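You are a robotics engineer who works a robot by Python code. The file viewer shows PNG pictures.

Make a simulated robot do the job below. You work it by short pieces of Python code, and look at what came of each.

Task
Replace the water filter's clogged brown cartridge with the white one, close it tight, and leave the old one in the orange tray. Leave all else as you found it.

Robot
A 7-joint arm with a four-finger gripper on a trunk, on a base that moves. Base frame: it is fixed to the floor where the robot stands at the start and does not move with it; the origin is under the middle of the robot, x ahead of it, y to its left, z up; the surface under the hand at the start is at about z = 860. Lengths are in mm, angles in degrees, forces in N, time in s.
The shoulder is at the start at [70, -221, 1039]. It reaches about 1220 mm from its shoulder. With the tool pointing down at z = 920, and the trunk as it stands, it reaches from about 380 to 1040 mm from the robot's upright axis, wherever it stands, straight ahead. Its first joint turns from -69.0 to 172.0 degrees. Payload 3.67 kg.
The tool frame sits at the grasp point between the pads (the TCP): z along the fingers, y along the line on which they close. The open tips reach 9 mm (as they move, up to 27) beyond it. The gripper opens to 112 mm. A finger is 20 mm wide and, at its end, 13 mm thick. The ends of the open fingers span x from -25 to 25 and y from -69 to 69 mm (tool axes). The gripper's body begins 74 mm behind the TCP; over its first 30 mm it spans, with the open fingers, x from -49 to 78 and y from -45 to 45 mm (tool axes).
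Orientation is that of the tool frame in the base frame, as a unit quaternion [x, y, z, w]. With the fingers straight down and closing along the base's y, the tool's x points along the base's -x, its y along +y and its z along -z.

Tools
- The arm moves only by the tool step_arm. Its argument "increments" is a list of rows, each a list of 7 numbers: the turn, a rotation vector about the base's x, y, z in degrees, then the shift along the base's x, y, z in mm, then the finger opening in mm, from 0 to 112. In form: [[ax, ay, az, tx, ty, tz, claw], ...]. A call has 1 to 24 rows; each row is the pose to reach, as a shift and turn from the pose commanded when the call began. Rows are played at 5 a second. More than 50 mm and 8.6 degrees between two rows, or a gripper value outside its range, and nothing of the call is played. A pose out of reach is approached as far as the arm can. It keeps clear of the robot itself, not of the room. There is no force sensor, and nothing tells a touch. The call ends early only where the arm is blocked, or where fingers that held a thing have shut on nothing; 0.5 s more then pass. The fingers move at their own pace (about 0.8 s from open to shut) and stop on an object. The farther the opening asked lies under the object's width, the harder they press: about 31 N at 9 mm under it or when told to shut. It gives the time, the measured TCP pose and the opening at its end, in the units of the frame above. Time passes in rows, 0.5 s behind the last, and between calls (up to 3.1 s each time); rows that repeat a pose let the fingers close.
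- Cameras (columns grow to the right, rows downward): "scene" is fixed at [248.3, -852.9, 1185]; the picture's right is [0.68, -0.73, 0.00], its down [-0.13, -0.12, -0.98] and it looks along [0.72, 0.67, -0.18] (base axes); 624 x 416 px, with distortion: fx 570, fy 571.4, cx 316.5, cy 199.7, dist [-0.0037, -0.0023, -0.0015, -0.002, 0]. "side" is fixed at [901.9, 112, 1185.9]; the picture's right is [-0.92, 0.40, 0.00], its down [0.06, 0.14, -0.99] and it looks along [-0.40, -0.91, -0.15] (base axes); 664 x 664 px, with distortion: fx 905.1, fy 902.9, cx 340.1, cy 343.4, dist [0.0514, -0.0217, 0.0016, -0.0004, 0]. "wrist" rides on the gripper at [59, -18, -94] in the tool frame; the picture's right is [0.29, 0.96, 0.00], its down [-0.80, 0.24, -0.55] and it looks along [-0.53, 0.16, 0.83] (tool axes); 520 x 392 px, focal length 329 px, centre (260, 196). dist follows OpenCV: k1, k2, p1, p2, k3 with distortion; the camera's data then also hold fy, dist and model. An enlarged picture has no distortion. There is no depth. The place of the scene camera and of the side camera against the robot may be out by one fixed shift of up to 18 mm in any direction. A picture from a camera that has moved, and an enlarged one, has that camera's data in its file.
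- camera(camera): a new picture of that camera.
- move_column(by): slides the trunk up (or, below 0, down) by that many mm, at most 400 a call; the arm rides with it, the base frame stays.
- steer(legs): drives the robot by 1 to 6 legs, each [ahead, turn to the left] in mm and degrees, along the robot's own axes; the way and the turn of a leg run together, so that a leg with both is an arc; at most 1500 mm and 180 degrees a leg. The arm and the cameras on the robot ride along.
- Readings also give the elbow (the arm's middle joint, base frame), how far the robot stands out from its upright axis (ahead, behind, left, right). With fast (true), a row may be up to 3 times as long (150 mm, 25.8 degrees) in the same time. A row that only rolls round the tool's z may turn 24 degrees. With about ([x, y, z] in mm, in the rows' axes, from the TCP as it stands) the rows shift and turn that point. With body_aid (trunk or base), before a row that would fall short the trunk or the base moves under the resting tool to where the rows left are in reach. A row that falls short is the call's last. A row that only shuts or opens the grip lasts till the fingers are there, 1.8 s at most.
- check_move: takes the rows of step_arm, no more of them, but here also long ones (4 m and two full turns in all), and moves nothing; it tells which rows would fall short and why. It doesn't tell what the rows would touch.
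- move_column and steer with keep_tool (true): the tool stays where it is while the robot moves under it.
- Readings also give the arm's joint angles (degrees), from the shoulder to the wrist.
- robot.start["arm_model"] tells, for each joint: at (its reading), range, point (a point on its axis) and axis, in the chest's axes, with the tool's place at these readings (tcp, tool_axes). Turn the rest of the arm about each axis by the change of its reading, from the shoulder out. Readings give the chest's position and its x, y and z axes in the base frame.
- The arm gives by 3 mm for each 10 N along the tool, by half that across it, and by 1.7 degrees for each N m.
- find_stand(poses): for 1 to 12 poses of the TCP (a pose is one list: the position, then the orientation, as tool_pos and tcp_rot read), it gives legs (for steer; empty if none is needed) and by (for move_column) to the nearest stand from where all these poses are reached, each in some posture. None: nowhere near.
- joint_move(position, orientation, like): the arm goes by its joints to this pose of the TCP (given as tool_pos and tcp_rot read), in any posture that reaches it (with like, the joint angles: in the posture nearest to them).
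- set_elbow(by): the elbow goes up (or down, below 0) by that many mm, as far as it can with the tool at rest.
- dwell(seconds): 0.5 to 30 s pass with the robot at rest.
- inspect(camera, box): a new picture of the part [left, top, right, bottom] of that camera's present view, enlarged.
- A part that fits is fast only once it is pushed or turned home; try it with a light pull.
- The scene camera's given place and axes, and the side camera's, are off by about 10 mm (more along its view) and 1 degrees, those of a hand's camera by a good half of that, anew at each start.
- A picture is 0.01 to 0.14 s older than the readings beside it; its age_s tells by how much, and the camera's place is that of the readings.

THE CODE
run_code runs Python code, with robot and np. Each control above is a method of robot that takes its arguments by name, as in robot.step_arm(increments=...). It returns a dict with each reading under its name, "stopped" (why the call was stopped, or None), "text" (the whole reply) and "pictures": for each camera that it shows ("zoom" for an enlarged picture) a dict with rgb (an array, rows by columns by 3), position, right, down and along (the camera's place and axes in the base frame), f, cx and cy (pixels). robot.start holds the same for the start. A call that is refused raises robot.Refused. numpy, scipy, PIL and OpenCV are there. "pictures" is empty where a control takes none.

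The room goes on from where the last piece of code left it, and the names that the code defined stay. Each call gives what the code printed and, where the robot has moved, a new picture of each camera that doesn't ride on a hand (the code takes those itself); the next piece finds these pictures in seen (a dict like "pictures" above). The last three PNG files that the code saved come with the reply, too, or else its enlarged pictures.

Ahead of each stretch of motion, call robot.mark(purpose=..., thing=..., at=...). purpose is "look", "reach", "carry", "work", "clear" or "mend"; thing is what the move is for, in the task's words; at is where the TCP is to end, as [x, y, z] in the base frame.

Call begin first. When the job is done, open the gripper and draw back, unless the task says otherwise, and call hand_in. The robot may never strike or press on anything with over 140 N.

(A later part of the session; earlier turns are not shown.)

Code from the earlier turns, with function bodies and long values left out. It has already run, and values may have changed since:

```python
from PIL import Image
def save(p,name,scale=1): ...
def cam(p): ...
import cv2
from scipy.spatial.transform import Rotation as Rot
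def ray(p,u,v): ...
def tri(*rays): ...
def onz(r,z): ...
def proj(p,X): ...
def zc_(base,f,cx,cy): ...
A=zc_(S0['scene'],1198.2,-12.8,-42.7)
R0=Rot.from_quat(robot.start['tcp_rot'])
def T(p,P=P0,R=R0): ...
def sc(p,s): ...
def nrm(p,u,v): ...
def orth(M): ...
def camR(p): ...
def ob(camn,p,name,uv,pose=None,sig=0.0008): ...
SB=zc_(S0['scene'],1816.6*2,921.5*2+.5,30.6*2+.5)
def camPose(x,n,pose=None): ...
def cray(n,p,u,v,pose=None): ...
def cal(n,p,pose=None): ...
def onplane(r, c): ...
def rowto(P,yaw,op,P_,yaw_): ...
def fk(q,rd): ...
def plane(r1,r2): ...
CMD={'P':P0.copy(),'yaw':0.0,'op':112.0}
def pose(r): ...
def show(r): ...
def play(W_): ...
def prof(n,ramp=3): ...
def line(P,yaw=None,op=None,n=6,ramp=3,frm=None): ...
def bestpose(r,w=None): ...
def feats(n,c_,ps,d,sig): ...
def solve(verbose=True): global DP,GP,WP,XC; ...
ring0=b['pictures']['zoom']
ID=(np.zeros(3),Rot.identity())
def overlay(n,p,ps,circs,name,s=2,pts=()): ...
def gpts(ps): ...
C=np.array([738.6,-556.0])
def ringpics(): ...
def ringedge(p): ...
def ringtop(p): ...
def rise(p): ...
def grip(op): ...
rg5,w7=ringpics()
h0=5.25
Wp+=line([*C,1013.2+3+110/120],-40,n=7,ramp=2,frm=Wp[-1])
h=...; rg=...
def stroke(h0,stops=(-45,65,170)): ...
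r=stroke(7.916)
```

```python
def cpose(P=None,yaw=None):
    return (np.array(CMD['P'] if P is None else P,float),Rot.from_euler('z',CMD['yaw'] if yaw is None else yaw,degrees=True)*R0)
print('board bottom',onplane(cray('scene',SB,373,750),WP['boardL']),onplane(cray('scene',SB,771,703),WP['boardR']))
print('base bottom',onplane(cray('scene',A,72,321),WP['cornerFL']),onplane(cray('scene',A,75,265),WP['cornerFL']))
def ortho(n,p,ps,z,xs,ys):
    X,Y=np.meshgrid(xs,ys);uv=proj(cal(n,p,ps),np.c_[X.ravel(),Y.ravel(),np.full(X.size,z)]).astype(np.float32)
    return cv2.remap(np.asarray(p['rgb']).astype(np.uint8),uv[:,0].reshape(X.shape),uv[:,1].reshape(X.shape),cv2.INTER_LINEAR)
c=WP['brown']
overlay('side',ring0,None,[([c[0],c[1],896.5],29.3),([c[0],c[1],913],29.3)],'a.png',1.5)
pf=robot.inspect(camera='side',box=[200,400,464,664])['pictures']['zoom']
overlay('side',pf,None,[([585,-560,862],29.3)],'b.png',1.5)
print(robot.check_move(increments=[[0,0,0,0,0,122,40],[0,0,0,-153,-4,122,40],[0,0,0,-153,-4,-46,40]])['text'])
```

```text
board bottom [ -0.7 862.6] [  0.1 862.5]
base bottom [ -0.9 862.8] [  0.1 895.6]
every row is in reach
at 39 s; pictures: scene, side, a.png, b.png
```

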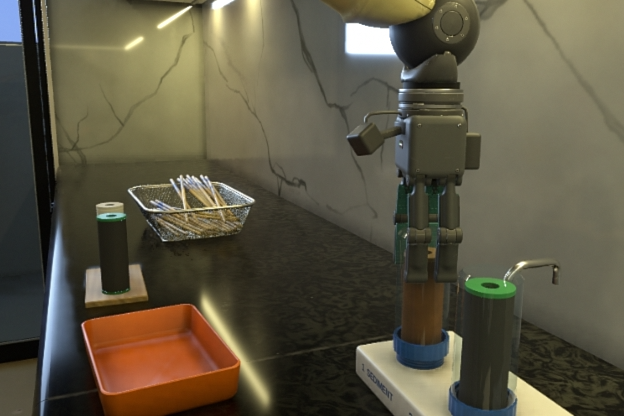

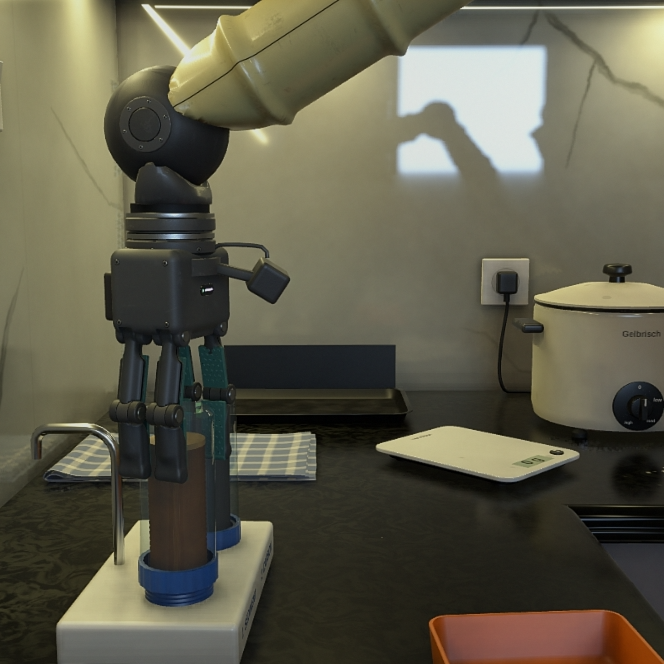

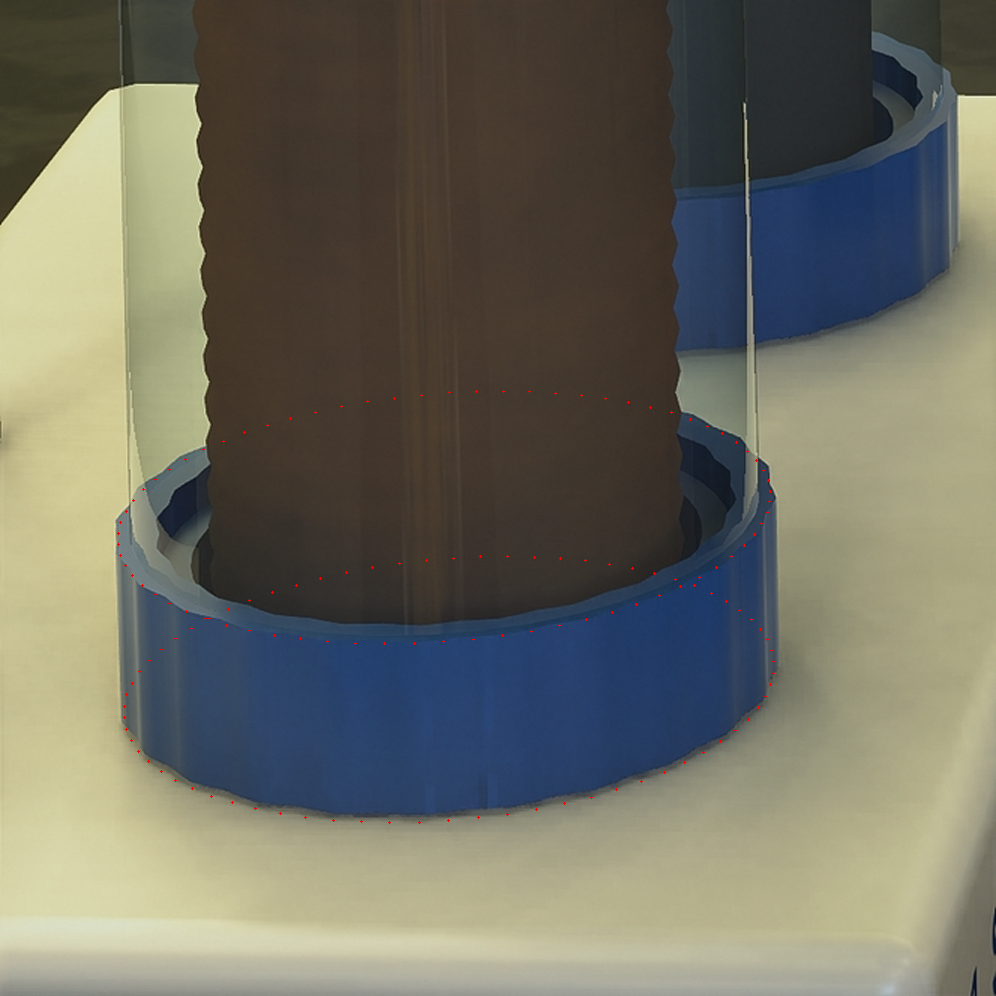

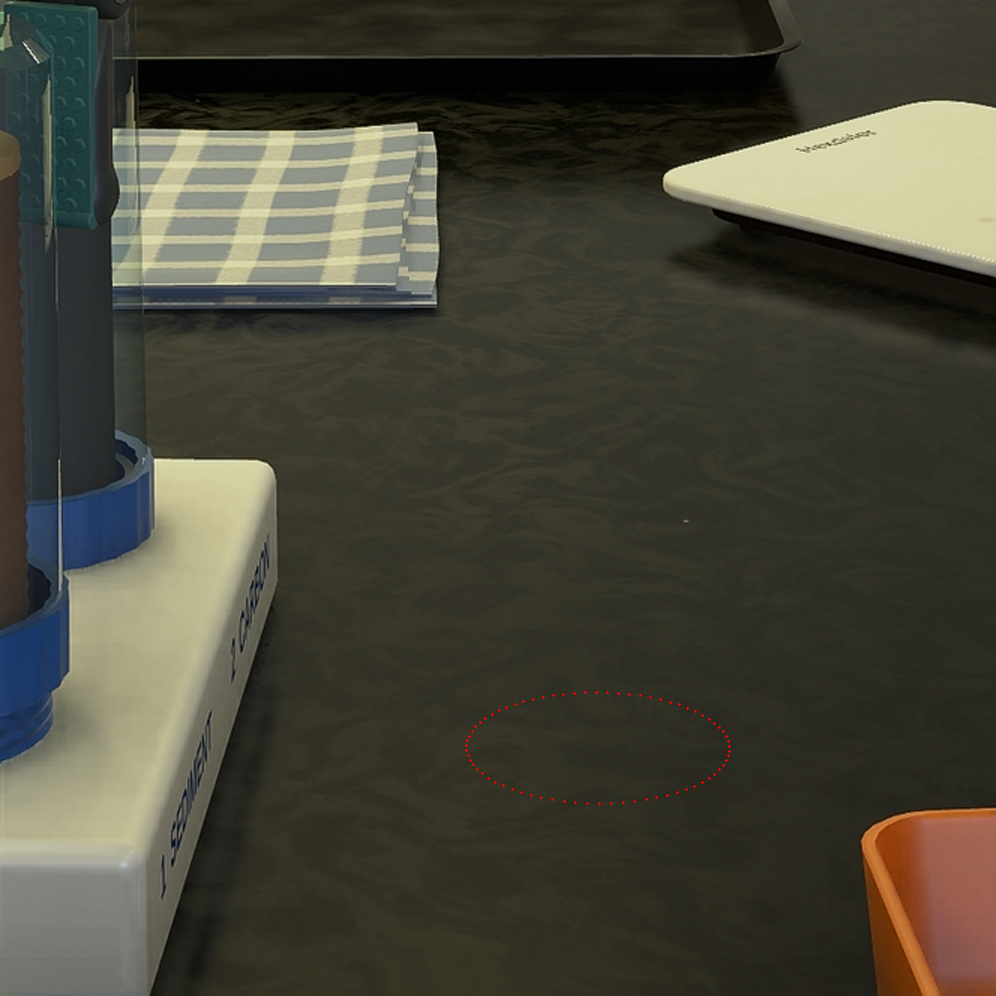

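```python
def path(pts,rad=30,vmax=36,v0=8,v1=4,acc=9,yaw=None,ywin=(0,1),op=None,owin=(0,1),frm=None):
    a=np.r_[CMD['P'],CMD['yaw'],CMD['op']] if frm is None else np.array(frm,float)
    P=[a[:3]]+[np.array(p,float) for p in pts];D=[P[0]]
    rads=rad if np.iterable(rad) else [rad]*(len(P)-2)
    for i in range(1,len(P)-1):
        u=P[i-1]-P[i];v=P[i+1]-P[i];ra=rads[i-1];ra=ra if np.iterable(ra) else (ra,ra)
        p0=P[i]+u/np.linalg.norm(u)*ra[0];p2=P[i]+v/np.linalg.norm(v)*ra[1]
        D+=[(1-t)**2*p0+2*t*(1-t)*P[i]+t*t*p2 for t in np.linspace(0,1,15)]
    D=np.array(D+[P[-1]]);s=np.r_[0,np.cumsum(np.linalg.norm(np.diff(D,axis=0),axis=1))];L=s[-1]
    for n in range(1,100):
        v=np.minimum(vmax,np.minimum(v0+acc*np.arange(n),v1+acc*np.arange(n)[::-1]))
        if v.sum()>=L: break
    ss=np.cumsum(v)/v.sum()*L
    def win(f,w): return np.clip((f-w[0])/(w[1]-w[0]),0,1)
    out=[]
    for k,x in enumerate(ss):
        f=(k+1)/n
        out.append(np.r_[[np.interp(x,s,D[:,j]) for j in range(3)],a[3] if yaw is None else a[3]+(yaw-a[3])*win(f,ywin),a[4] if op is None else a[4]+(op-a[4])*win(f,owin)])
    return out
C=np.array([738.3,-556.0]);BW=np.array([585.,-560.])
robot.mark(purpose='carry',thing="water filter's bowl, set aside on the counter",at=[*BW,973.5])
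Wp=path([[*C,1160],[*BW,1160],[*BW,973.5]],rad=[(22,35),(70,70)],vmax=36,v0=6,v1=3,acc=7)
print(np.array(Wp))
r=play(Wp)
w=robot.camera(camera='wrist')['pictures']['wrist'];save(w,'a.png',2)
save(robot.inspect(camera='side',box=[300,510,420,630])['pictures']['zoom'],'b.png')
neck1=robot.inspect(camera='side',box=[125,510,245,630])['pictures']['zoom'];save(neck1,'c.png',1.5)
```

```text
[[ 738.6 -556.  1025.7  -45.    40. ]
 [ 738.6 -556.  1037.8  -45.    40. ]
 [ 738.5 -556.  1056.6  -45.    40. ]
 [ 738.5 -556.  1081.9  -45.    40. ]
 [ 738.4 -556.  1113.7  -45.    40. ]
 [ 736.3 -556.1 1147.1  -45.    40. ]
 [ 706.9 -556.8 1159.9  -45.    40. ]
 [ 673.2 -557.7 1160.   -45.    40. ]
 [ 639.5 -558.6 1158.9  -45.    40. ]
 [ 608.2 -559.4 1147.4  -45.    40. ]
 [ 589.3 -559.9 1120.1  -45.    40. ]
 [ 585.  -560.  1086.9  -45.    40. ]
 [ 585.  -560.  1053.1  -45.    40. ]
 [ 585.  -560.  1024.1  -45.    40. ]
 [ 585.  -560.  1001.6  -45.    40. ]
 [ 585.  -560.   985.7  -45.    40. ]
 [ 585.  -560.   976.3  -45.    40. ]
 [ 585.  -560.   973.5  -45.    40. ]]
t 43.2 pos [ 585.4 -559.   975.3] cmd [ 585.  -560.   973.5] yaw -45.0 roterr [-0.21, 0.09, -0.03] open 53.5 q [156.8, 7.9, -34.8, 110.0, 9.2, -46.8, 3.7] chest [0.5, -0.8, 1038.5] stopped None
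at 43 s; pictures: scene, side, a.png, b.png, c.png
```

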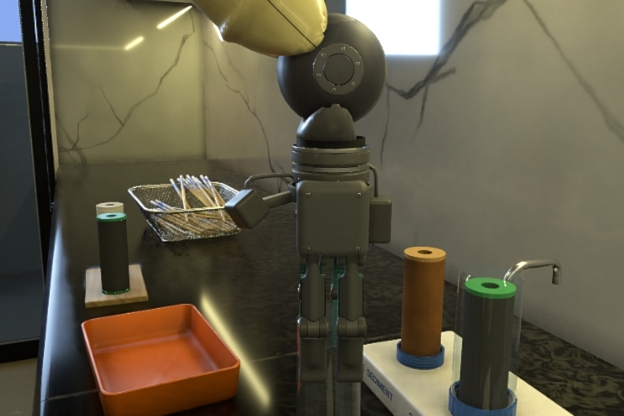

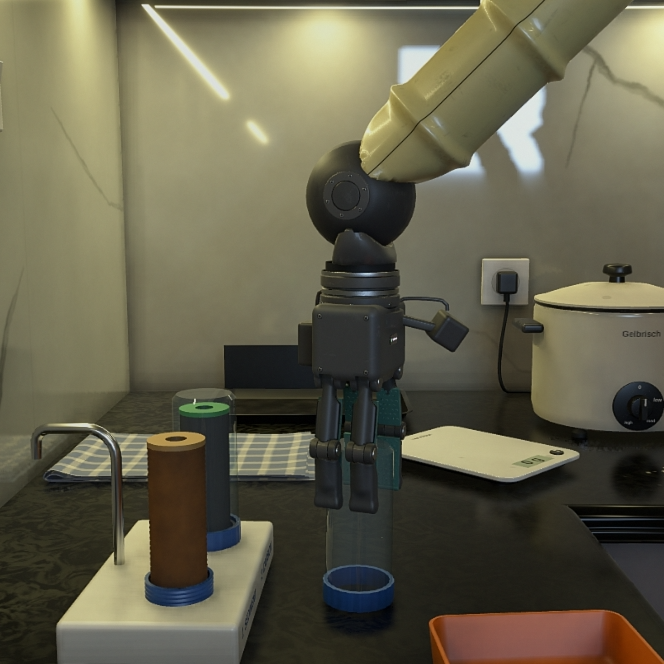

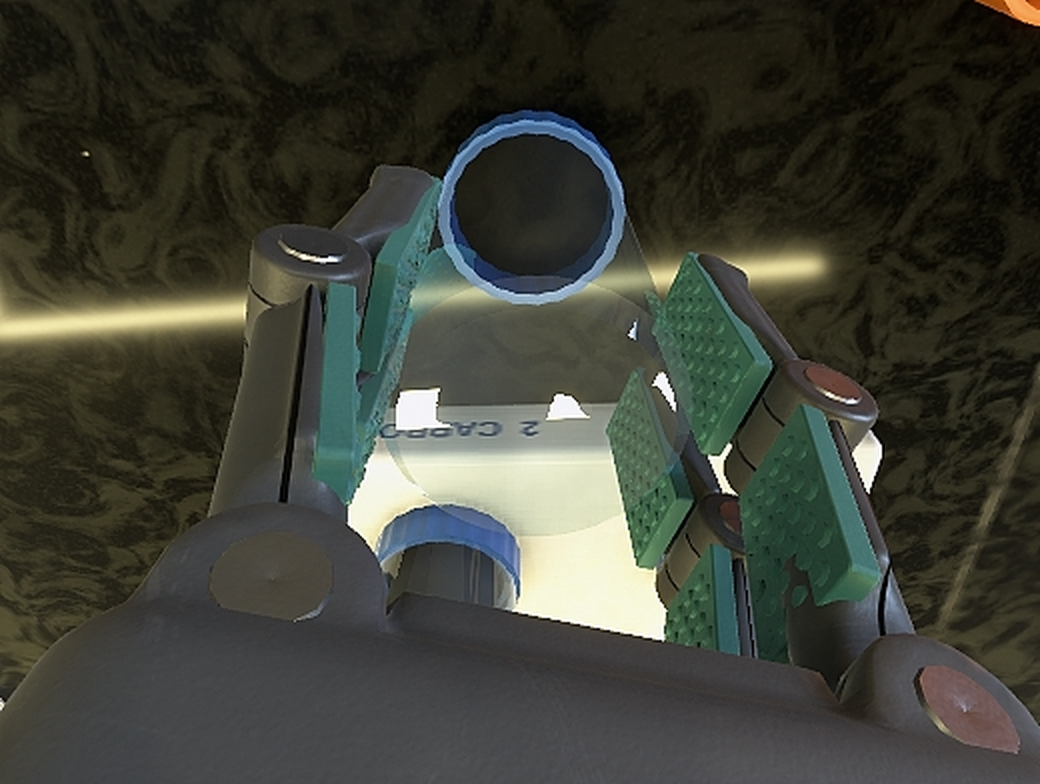

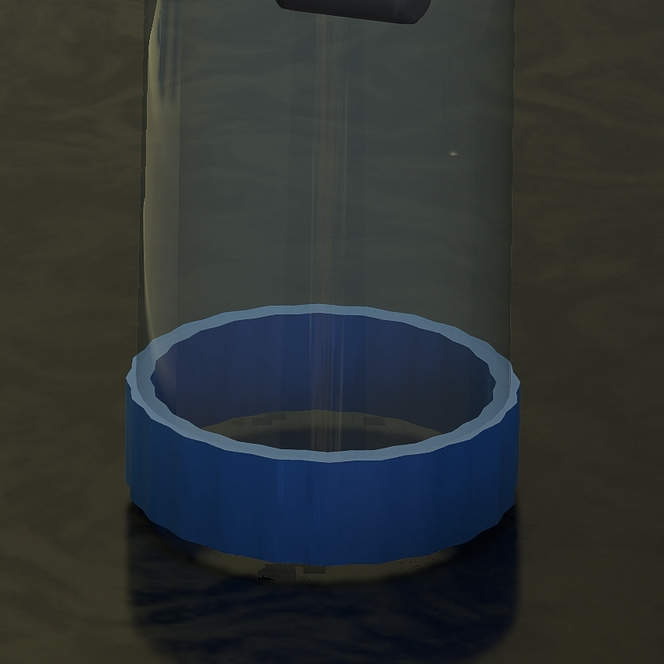

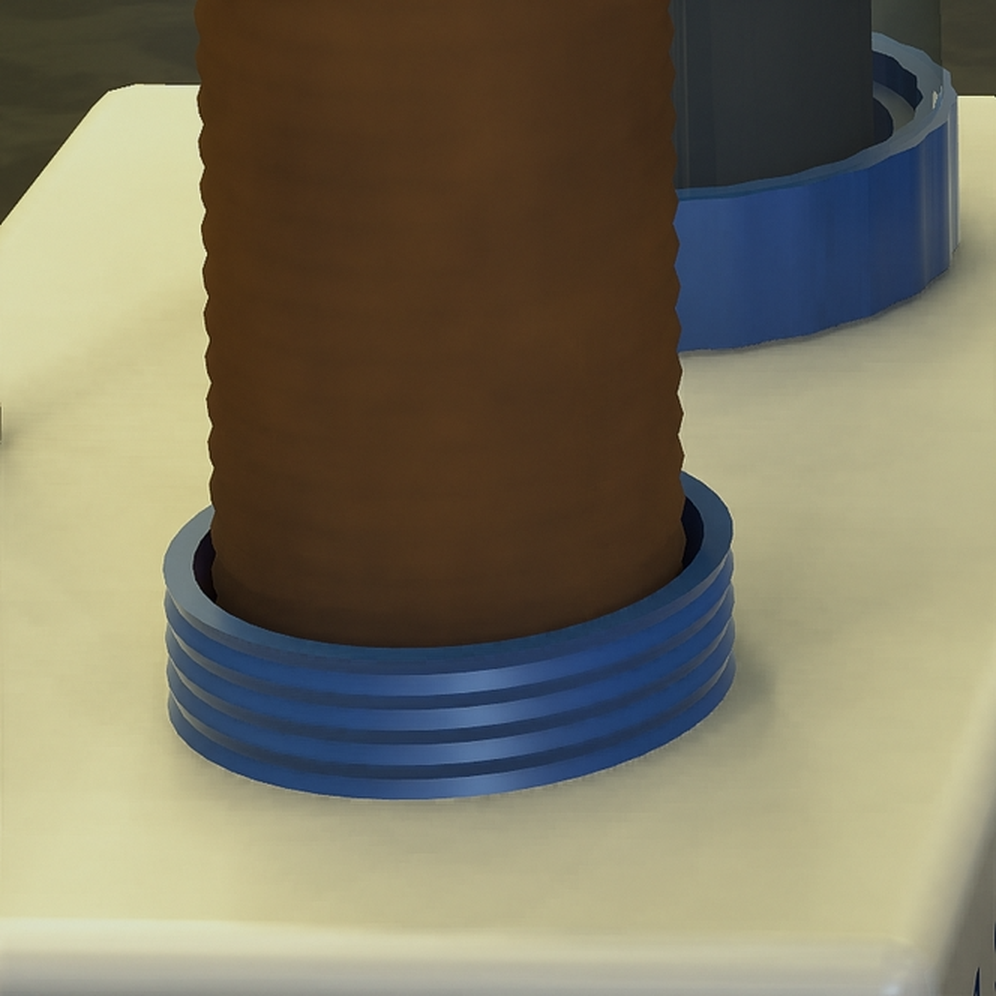

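```python
robot.mark(purpose='carry',thing="water filter's bowl, set aside on the counter",at=[*BW,971.3])
r=play([np.r_[BW,971.3,-45,40]])
pb0=robot.inspect(camera='side',box=[300,510,420,630])['pictures']['zoom']
robot.mark(purpose='clear',thing="water filter's bowl",at=[*BW,971.3])
r=play(grip(72))
pb1=robot.inspect(camera='side',box=[300,510,420,630])['pictures']['zoom']
robot.mark(purpose='reach',thing="clogged brown cartridge",at=[*C,999])
Wp=path([[*BW,1066],[*C,1066],[*C,999]],rad=[(40,50),(45,22)],vmax=36,v0=10,v1=5,acc=9)
print(np.array(Wp))
r=play(Wp)
pb2=robot.inspect(camera='side',box=[300,510,420,630])['pictures']['zoom']
Image.fromarray(np.hstack([p['rgb'][250:,90:560] for p in(pb0,pb1,pb2)]).astype(np.uint8)).save('a.png')
wB=robot.camera(camera='wrist')['pictures']['wrist'];save(wB,'b.png',2)
```

```text
t 43.9 pos [ 584.7 -557.7  972.7] cmd [ 585.  -560.   971.3] yaw -45.0 roterr [-0.21, 0.09, -0.03] open 53.5 q [156.7, 7.9, -34.7, 110.0, 9.3, -46.6, 3.7] chest [0.4, -0.6, 1038.5] stopped None
t 44.5 pos [ 584.9 -558.2  972.2] cmd [ 585.  -560.   971.3] yaw -45.0 roterr [-0.21, 0.09, -0.03] open 71.9 q [156.6, 8.0, -34.7, 110.0, 9.3, -46.6, 3.7] chest [0.4, -0.6, 1038.5] stopped None
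[[ 585.  -560.   980.5  -45.    72. ]
 [ 585.  -560.   998.   -45.    72. ]
 [ 585.  -560.  1023.9  -45.    72. ]
 [ 595.6 -559.7 1054.2  -45.    72. ]
 [ 626.1 -558.9 1065.6  -45.    72. ]
 [ 659.3 -558.1 1066.   -45.    72. ]
 [ 692.5 -557.2 1066.   -45.    72. ]
 [ 725.1 -556.3 1061.3  -45.    72. ]
 [ 738.3 -556.  1037.7  -45.    72. ]
 [ 738.3 -556.  1016.5  -45.    72. ]
 [ 738.3 -556.  1003.6  -45.    72. ]
 [ 738.3 -556.   999.   -45.    72. ]]
t 47.2 pos [ 738.5 -554.  1001. ] cmd [ 738.3 -556.   999. ] yaw -45.0 roterr [-0.06, 0.15, -0.03] open 71.9 q [145.7, 8.2, -29.4, 88.5, 11.6, -58.2, 9.9] chest [0.5, -0.7, 1038.5] stopped None
at 47 s; pictures: scene, side, a.png, b.png
```

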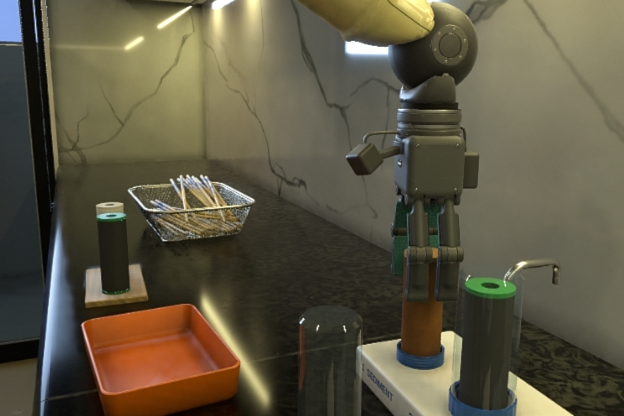

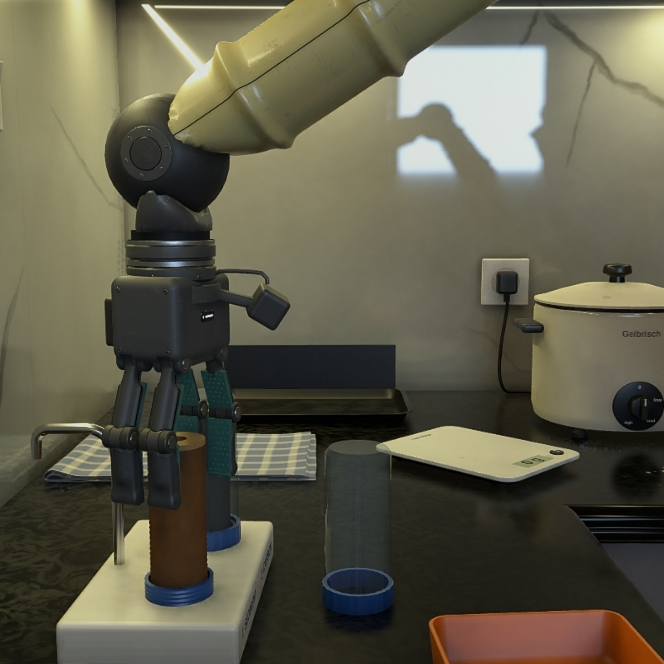

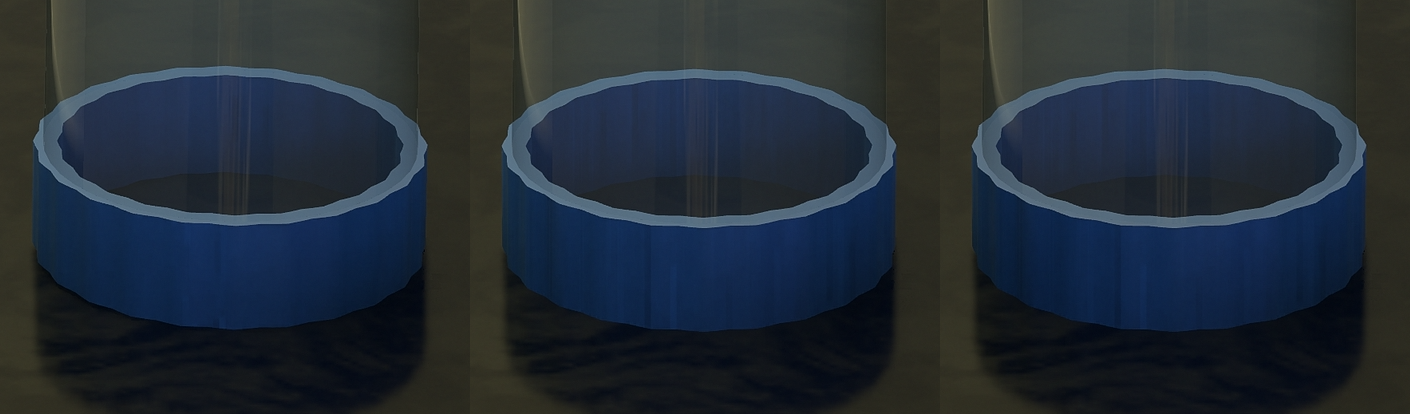

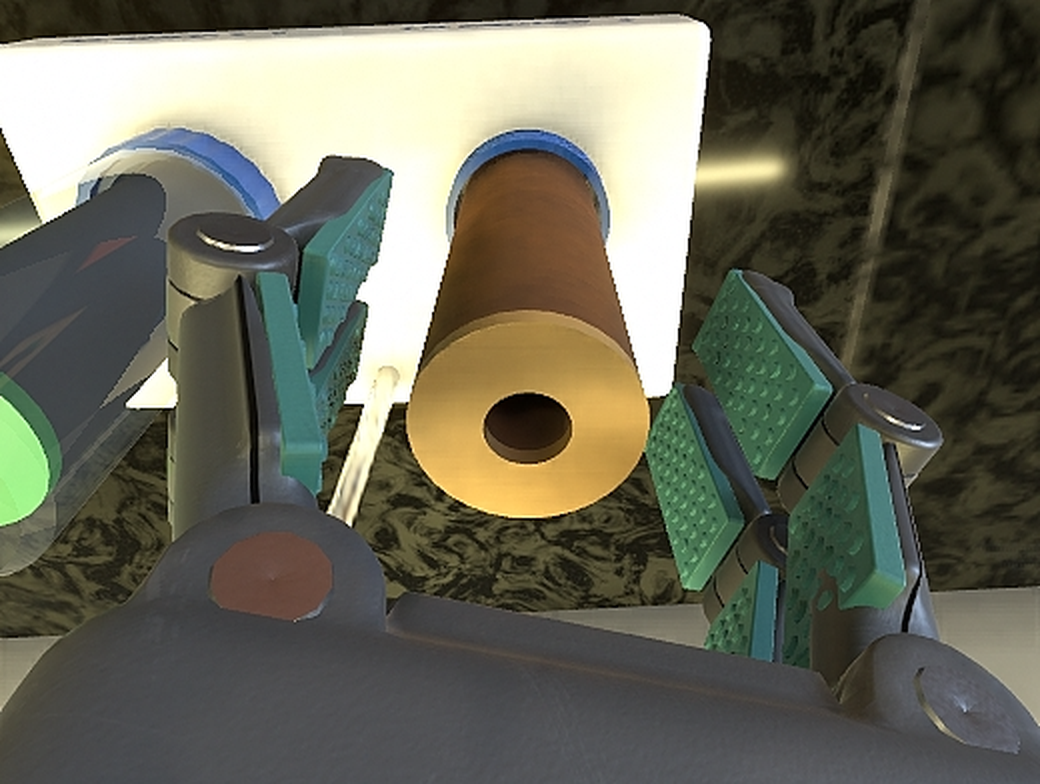

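```python
print(onz(cray('wrist',sc(wB,2),527.5,428.5,ID),-16))
topside0=robot.inspect(camera='side',box=[120,390,240,510])['pictures']['zoom']
topscene0=robot.inspect(camera='scene',box=[375,225,479,295])['pictures']['zoom']
robot.mark(purpose='work',thing="pull out the clogged brown cartridge",at=[*C,1044])
r=play(grip(28))
wBg=robot.camera(camera='wrist')['pictures']['wrist']
r=play(path([[*C,1044]],v0=3,v1=5,acc=4))
wBl=robot.camera(camera='wrist')['pictures']['wrist']
Image.fromarray(np.hstack([wBg['rgb'],wBl['rgb']]).astype(np.uint8)).resize((1560,588)).save('a.png')
neck2=robot.inspect(camera='side',box=[125,510,245,630])['pictures']['zoom'];save(neck2,'b.png',1.5)
neck2s=robot.inspect(camera='scene',box=[365,295,485,375])['pictures']['zoom'];save(neck2s,'c.png',1.5)
```

```text
[ -0.2  -1.5 -16. ]
t 48.0 pos [ 738.3 -554.4 1000.5] cmd [ 738.3 -556.   999. ] yaw -45.0 roterr [-0.06, 0.15, -0.03] open 41.5 q [145.7, 8.2, -29.4, 88.5, 11.6, -58.2, 9.9] chest [0.6, -0.7, 1038.5] stopped None
t 49.6 pos [ 738.1 -554.8 1046.3] cmd [ 738.3 -556.  1044. ] yaw -45.0 roterr [-0.06, 0.15, -0.03] open 41.5 q [147.6, 7.2, -30.6, 86.2, 11.6, -62.7, 9.9] chest [0.9, -1.0, 1038.8] stopped None
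at 50 s; pictures: scene, side, a.png, b.png, c.png
```

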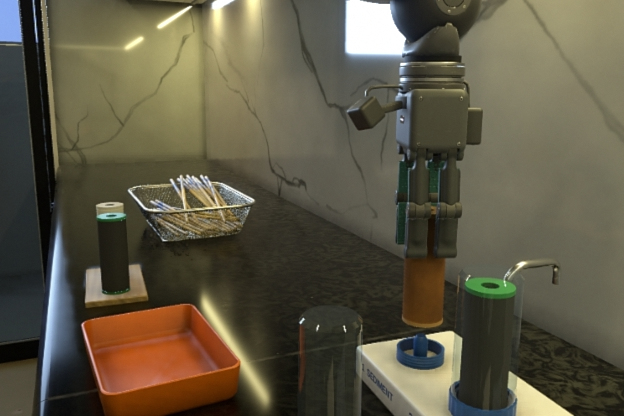

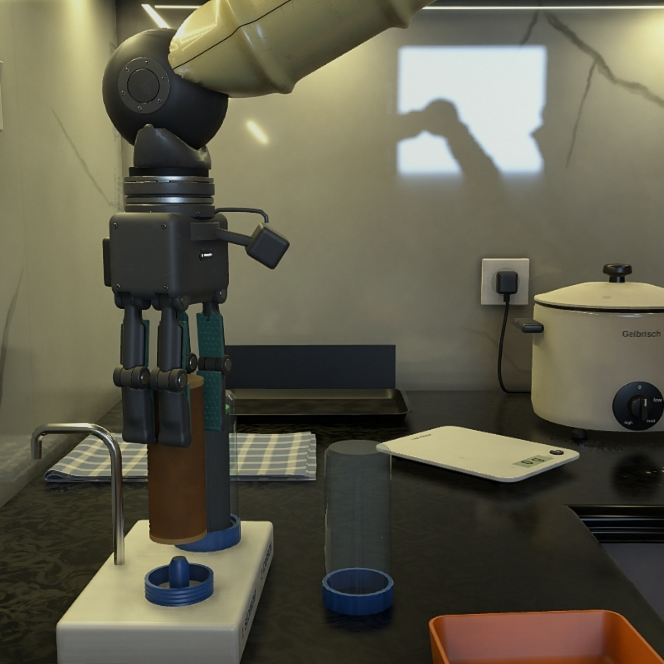

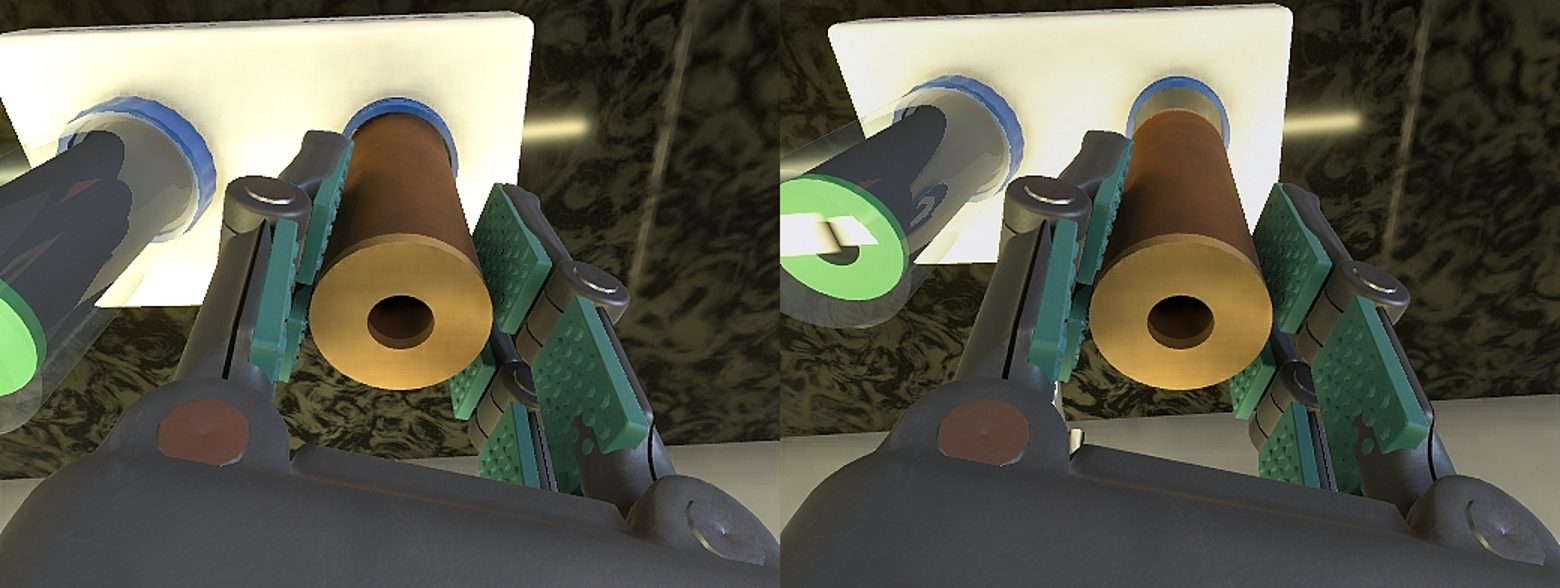

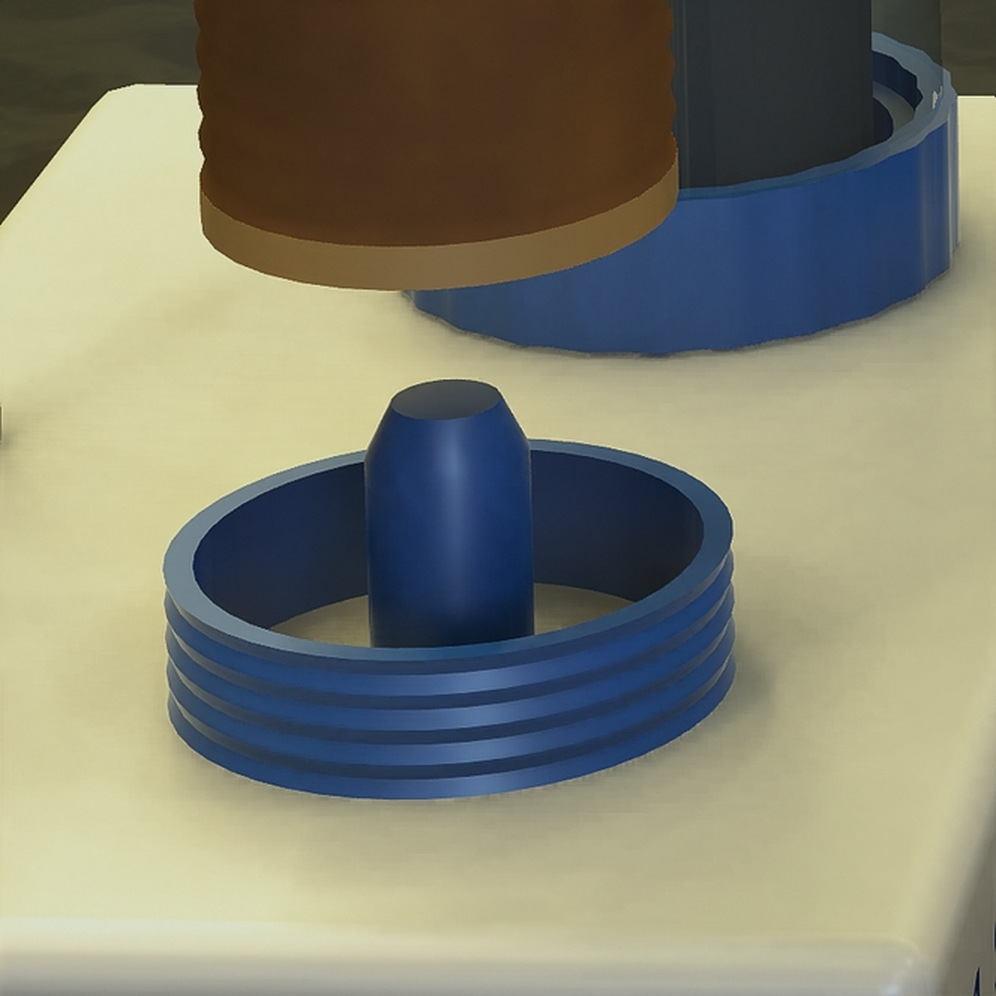

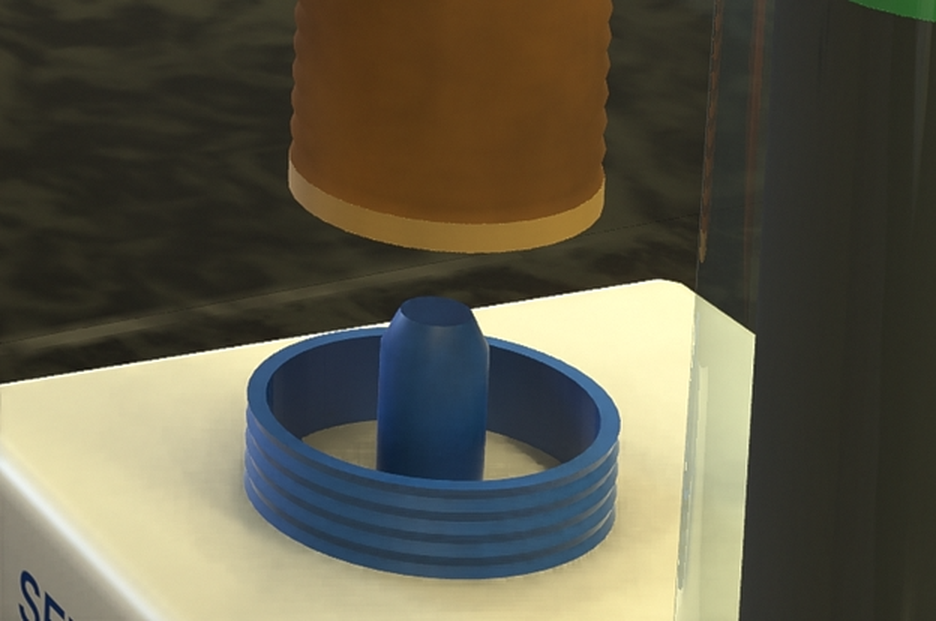

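```python
print('peg top',tri(cray('side',sc(neck2,1.5),445,399),cray('scene',sc(neck2s,1.5),436,311)))
TR=np.array([560.,-320.])
robot.mark(purpose='carry',thing="clogged brown cartridge to the orange tray",at=[*TR,965])
Wp=path([[*TR,1056],[*TR,965]],rad=[(60,50)],vmax=42,v0=8,v1=2.5,acc=8,yaw=15,ywin=(0,.8))
print(np.array(Wp))
r=play(Wp)
wT=robot.camera(camera='wrist')['pictures']['wrist'];save(wT,'a.png',2)
tr0=robot.inspect(camera='scene',box=[100,320,220,400])['pictures']['zoom'];save(tr0,'b.png',2)
```

```text
peg top (array([ 737.9, -555. ,  923.7]), [0.10061972866787365, 0.10061972866816289])
[[ 733.7 -549.9 1044.3  -39.6   28. ]
 [ 724.4 -537.6 1044.9  -34.3   28. ]
 [ 710.5 -519.2 1045.9  -28.9   28. ]
 [ 692.  -494.7 1047.1  -23.6   28. ]
 [ 668.9 -464.1 1048.7  -18.2   28. ]
 [ 644.6 -432.  1050.3  -12.9   28. ]
 [ 620.3 -399.8 1051.9   -7.5   28. ]
 [ 596.  -367.6 1053.6   -2.1   28. ]
 [ 572.4 -336.4 1046.5    3.2   28. ]
 [ 561.  -321.3 1020.6    8.6   28. ]
 [ 560.  -320.   995.3   13.9   28. ]
 [ 560.  -320.   977.5   15.    28. ]
 [ 560.  -320.   967.4   15.    28. ]
 [ 560.  -320.   965.    15.    28. ]]
t 52.7 pos [ 558.9 -317.7  967.5] cmd [ 560. -320.  965.] yaw 15.0 roterr [0.0, 0.0, 0.29] open 41.5 q [165.5, 0.3, -12.3, 125.9, 4.2, -40.0, -30.5] chest [0.5, -0.9, 1039.3] stopped None
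at 53 s; pictures: scene, side, a.png, b.png
```

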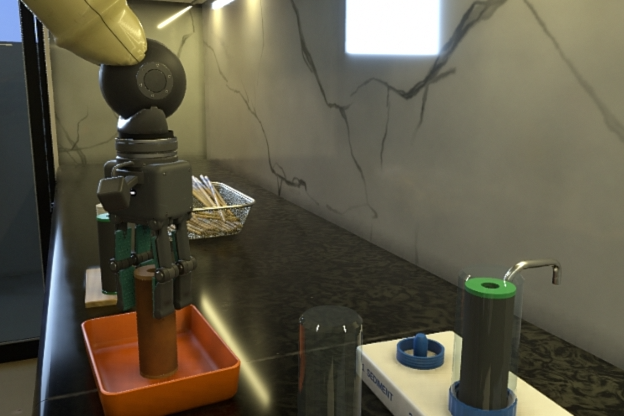

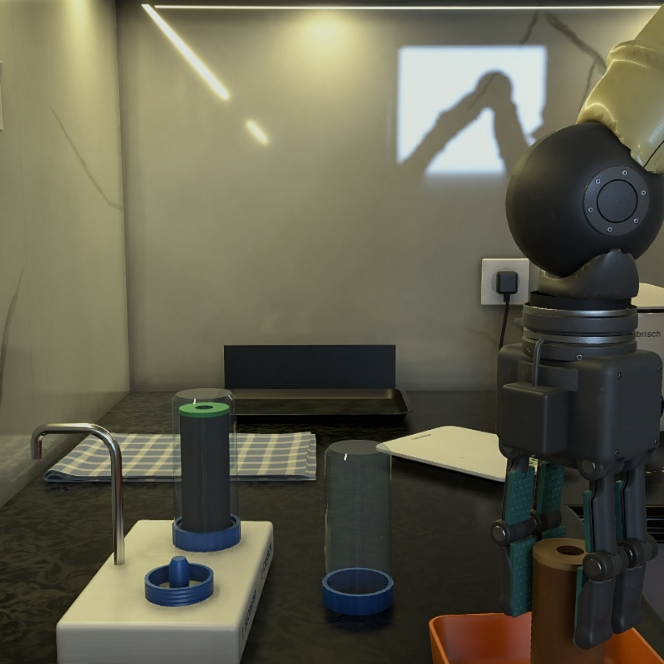

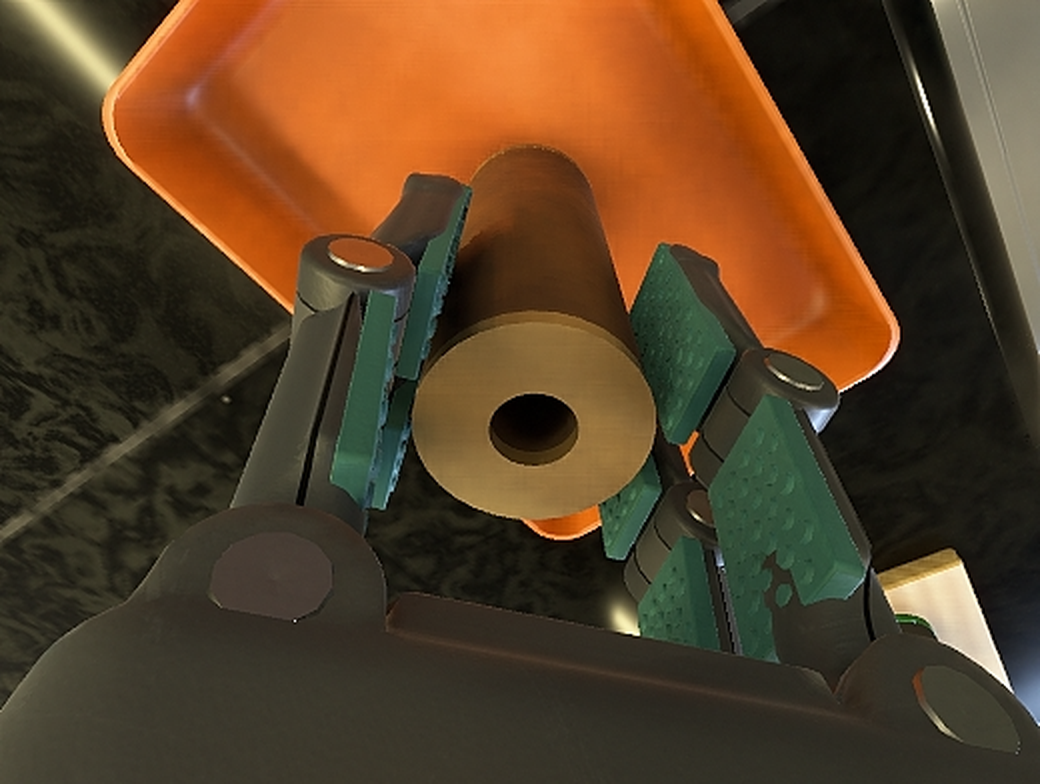

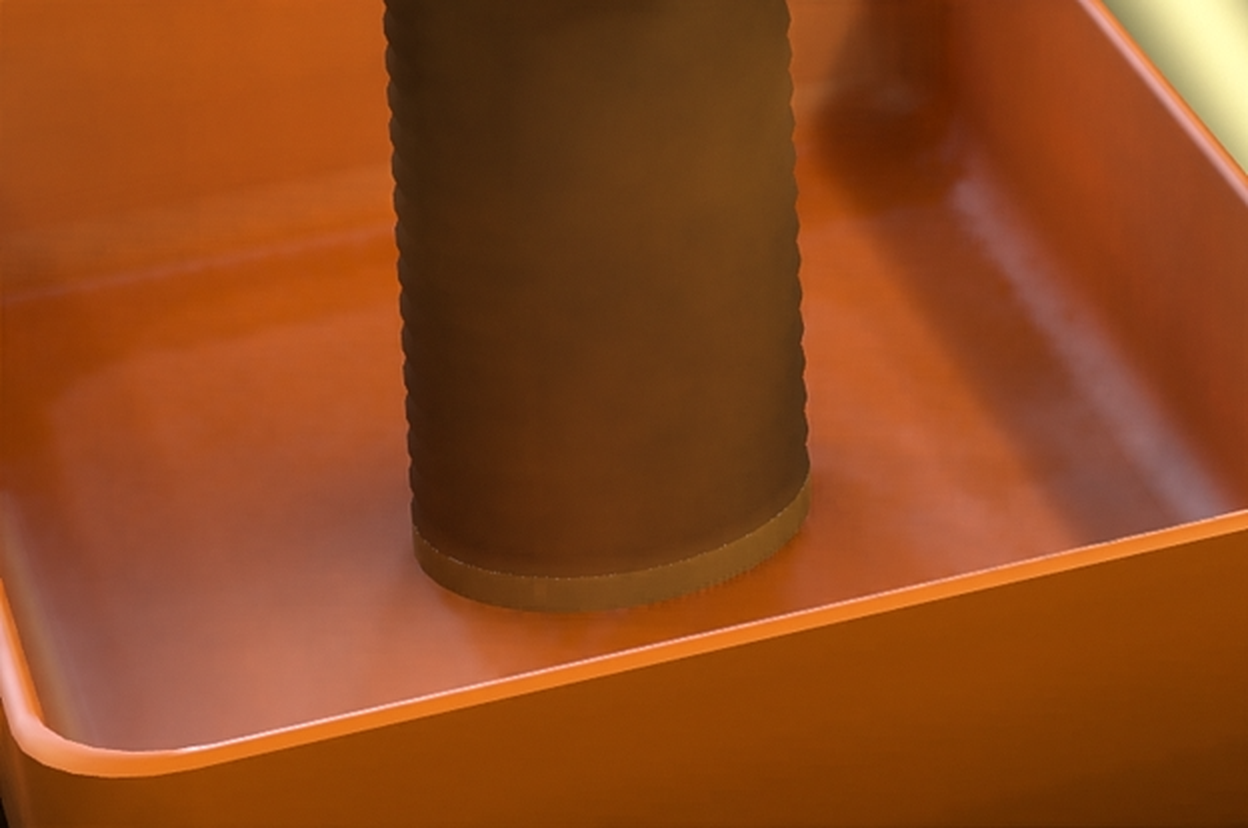

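```python
WH=onz(cray('scene',SB,526,93),990.3);DK=onz(cray('scene',SB,537,163),990.3);print(WH,DK)
print(robot.check_move(increments=[[0,0,0,0,0,90,72],[0,0,48,WH[0]-TR[0],WH[1]-TR[1],90,72],[0,0,48,WH[0]-TR[0],WH[1]-TR[1],5,72]])['text'])
robot.mark(purpose='clear',thing="clogged brown cartridge",at=[*TR,965])
r=play(grip(72))
tr1=robot.inspect(camera='scene',box=[100,320,220,400])['pictures']['zoom']
robot.mark(purpose='reach',thing="white cartridge",at=[*WH[:2],972])
Wp=path([[*TR,1058],[*WH[:2],1058],[*WH[:2],1030]],rad=[(45,60),(60,26)],vmax=46,v0=10,v1=8,acc=10,yaw=63,ywin=(.25,.95))
print(np.array(Wp))
r=play(Wp);rW=r
wW=robot.camera(camera='wrist')['pictures']['wrist'];save(wW,'a.png',2)
tr2=robot.inspect(camera='scene',box=[100,320,220,400])['pictures']['zoom']
Image.fromarray(np.hstack([p['rgb'][:,150:450] for p in(tr0,tr1,tr2)]).astype(np.uint8)).save('b.png')
```

```text
[690.6  27.3 990.3] [651.3 -53.6 990.3]
every row is in reach
t 53.2 pos [ 560.7 -318.2  966.6] cmd [ 560. -320.  965.] yaw 15.0 roterr [0.0, 0.0, 0.29] open 71.6 q [165.4, 0.4, -12.3, 125.9, 4.2, -39.9, -30.5] chest [0.7, -0.7, 1039.2] stopped None
[[ 560.  -320.   974.8   15.    72. ]
 [ 560.  -320.   994.4   15.    72. ]
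 [ 560.4 -319.  1023.7   15.    72. ]
 [ 568.8 -296.5 1052.4   17.4   72. ]
 [ 584.5 -254.9 1058.    22.3   72. ]
 [ 600.3 -212.7 1058.    27.2   72. ]
 [ 616.2 -170.6 1058.    32.1   72. ]
 [ 632.1 -128.4 1058.    37.    72. ]
 [ 647.9  -86.2 1058.    41.9   72. ]
 [ 663.8  -44.  1058.    46.8   72. ]
 [ 676.9   -9.2 1057.    51.7   72. ]
 [ 686.2   15.5 1050.3   56.6   72. ]
 [ 690.3   26.5 1037.7   61.5   72. ]
 [ 690.6   27.3 1030.    63.    72. ]]
t 56.4 pos [ 690.    27.8 1031.4] cmd [ 690.6   27.3 1030. ] yaw 63.0 roterr [-0.26, -0.02, 0.18] open 71.6 q [156.2, -8.2, 21.1, 99.5, -1.8, -55.5, -39.7] chest [0.7, -0.9, 1039.3] stopped None
at 56 s; pictures: scene, side, a.png, b.png
```

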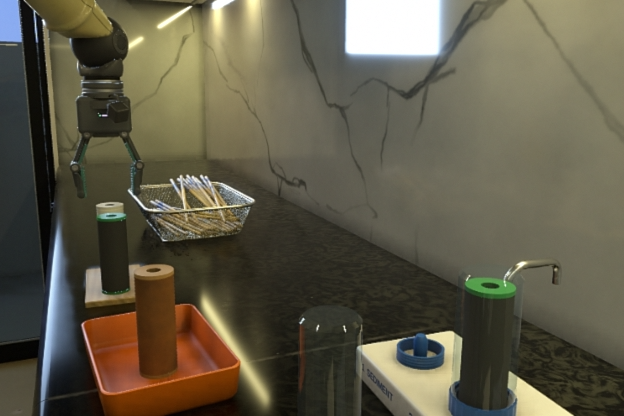

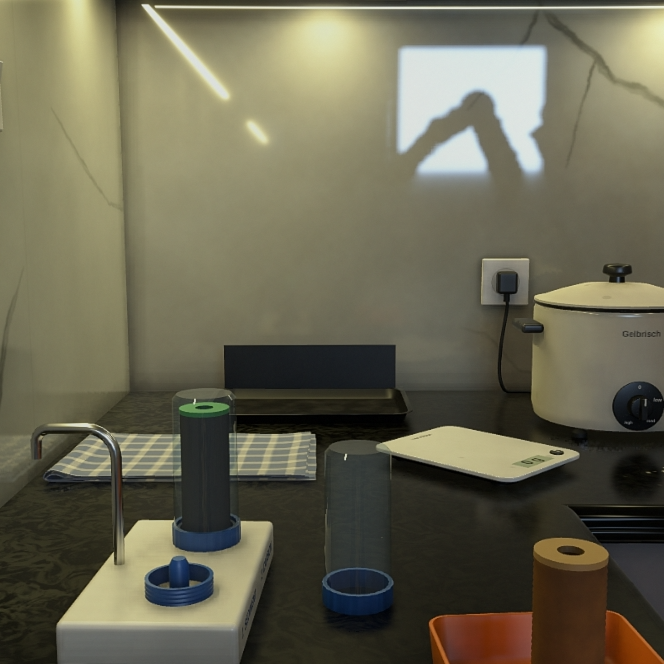

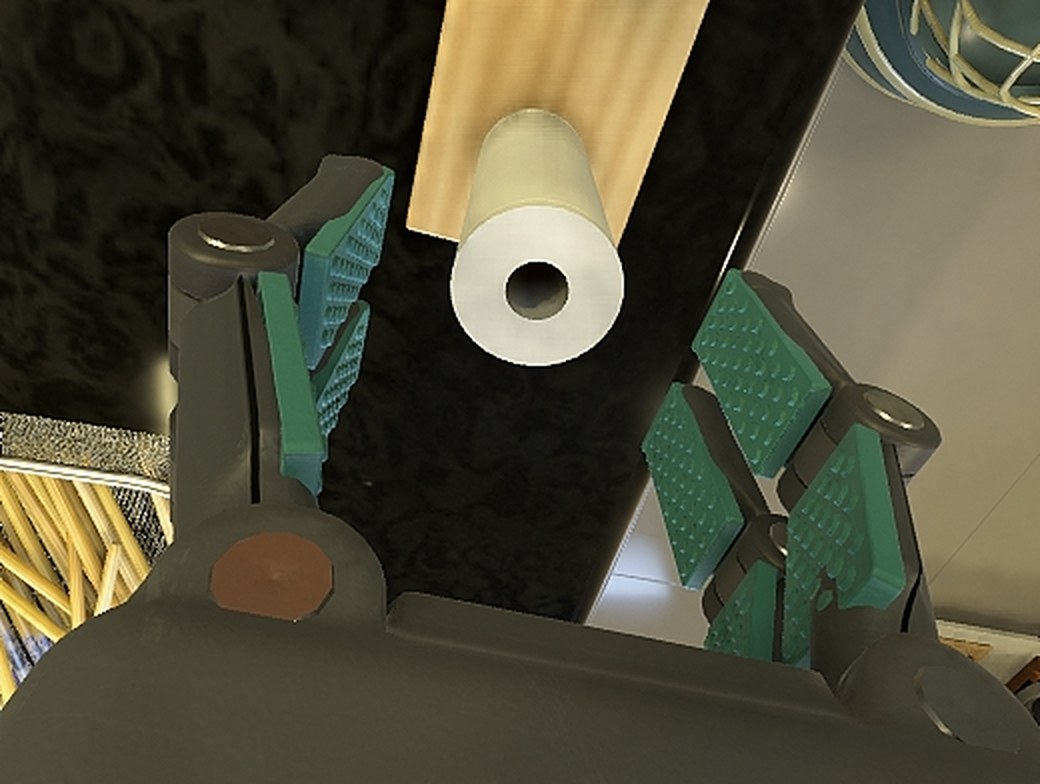

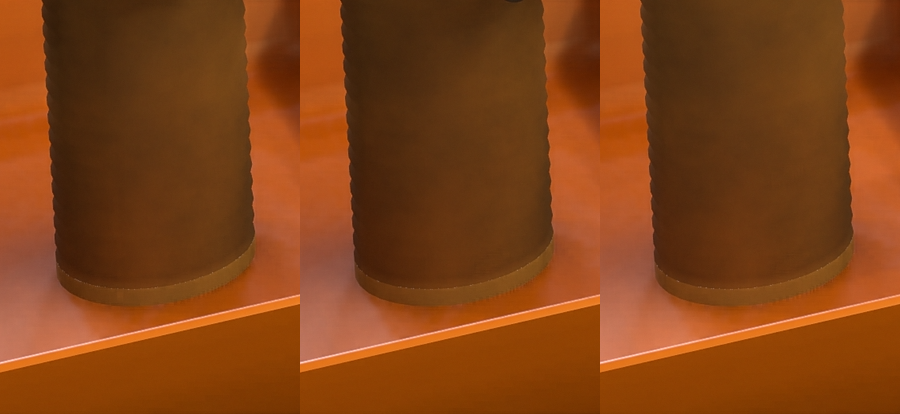

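```python
ps=cpose();ps=(ps[0]+[0,0.5,1],ps[1])
WW=sc(wW,2)
X,e=tri(cray('wrist',WW,537,290.5,ps),cray('scene',SB,526,93));print(X,e)
for z in (988,990,992):
    print(z,onz(cray('wrist',WW,537,290.5,ps),z),np.linalg.norm(onz(cray('wrist',WW,451,286,ps),z)-onz(cray('wrist',WW,624,286,ps),z)))
print('brown dia',np.linalg.norm(onz(cray('wrist',sc(wB,2),407,420,ID),-16)-onz(cray('wrist',sc(wB,2),649,420,ID),-16)))
b=robot.inspect(camera='scene',box=[40,120,190,220]);overlay('scene',b['pictures']['zoom'],None,[(X,21.2)],'b.png',2,gpts(ps))
```

```text
[690.1  27.3 990.4] [0.44891475808219, 0.4489147580819416]
988 [689.9  28.6 988. ] 43.06919449324668
990 [689.8  27.7 990. ] 42.49994239256855
992 [689.6  26.8 992. ] 41.93069029189053
brown dia 41.85715498806539
at 56 s; pictures: b.png
```

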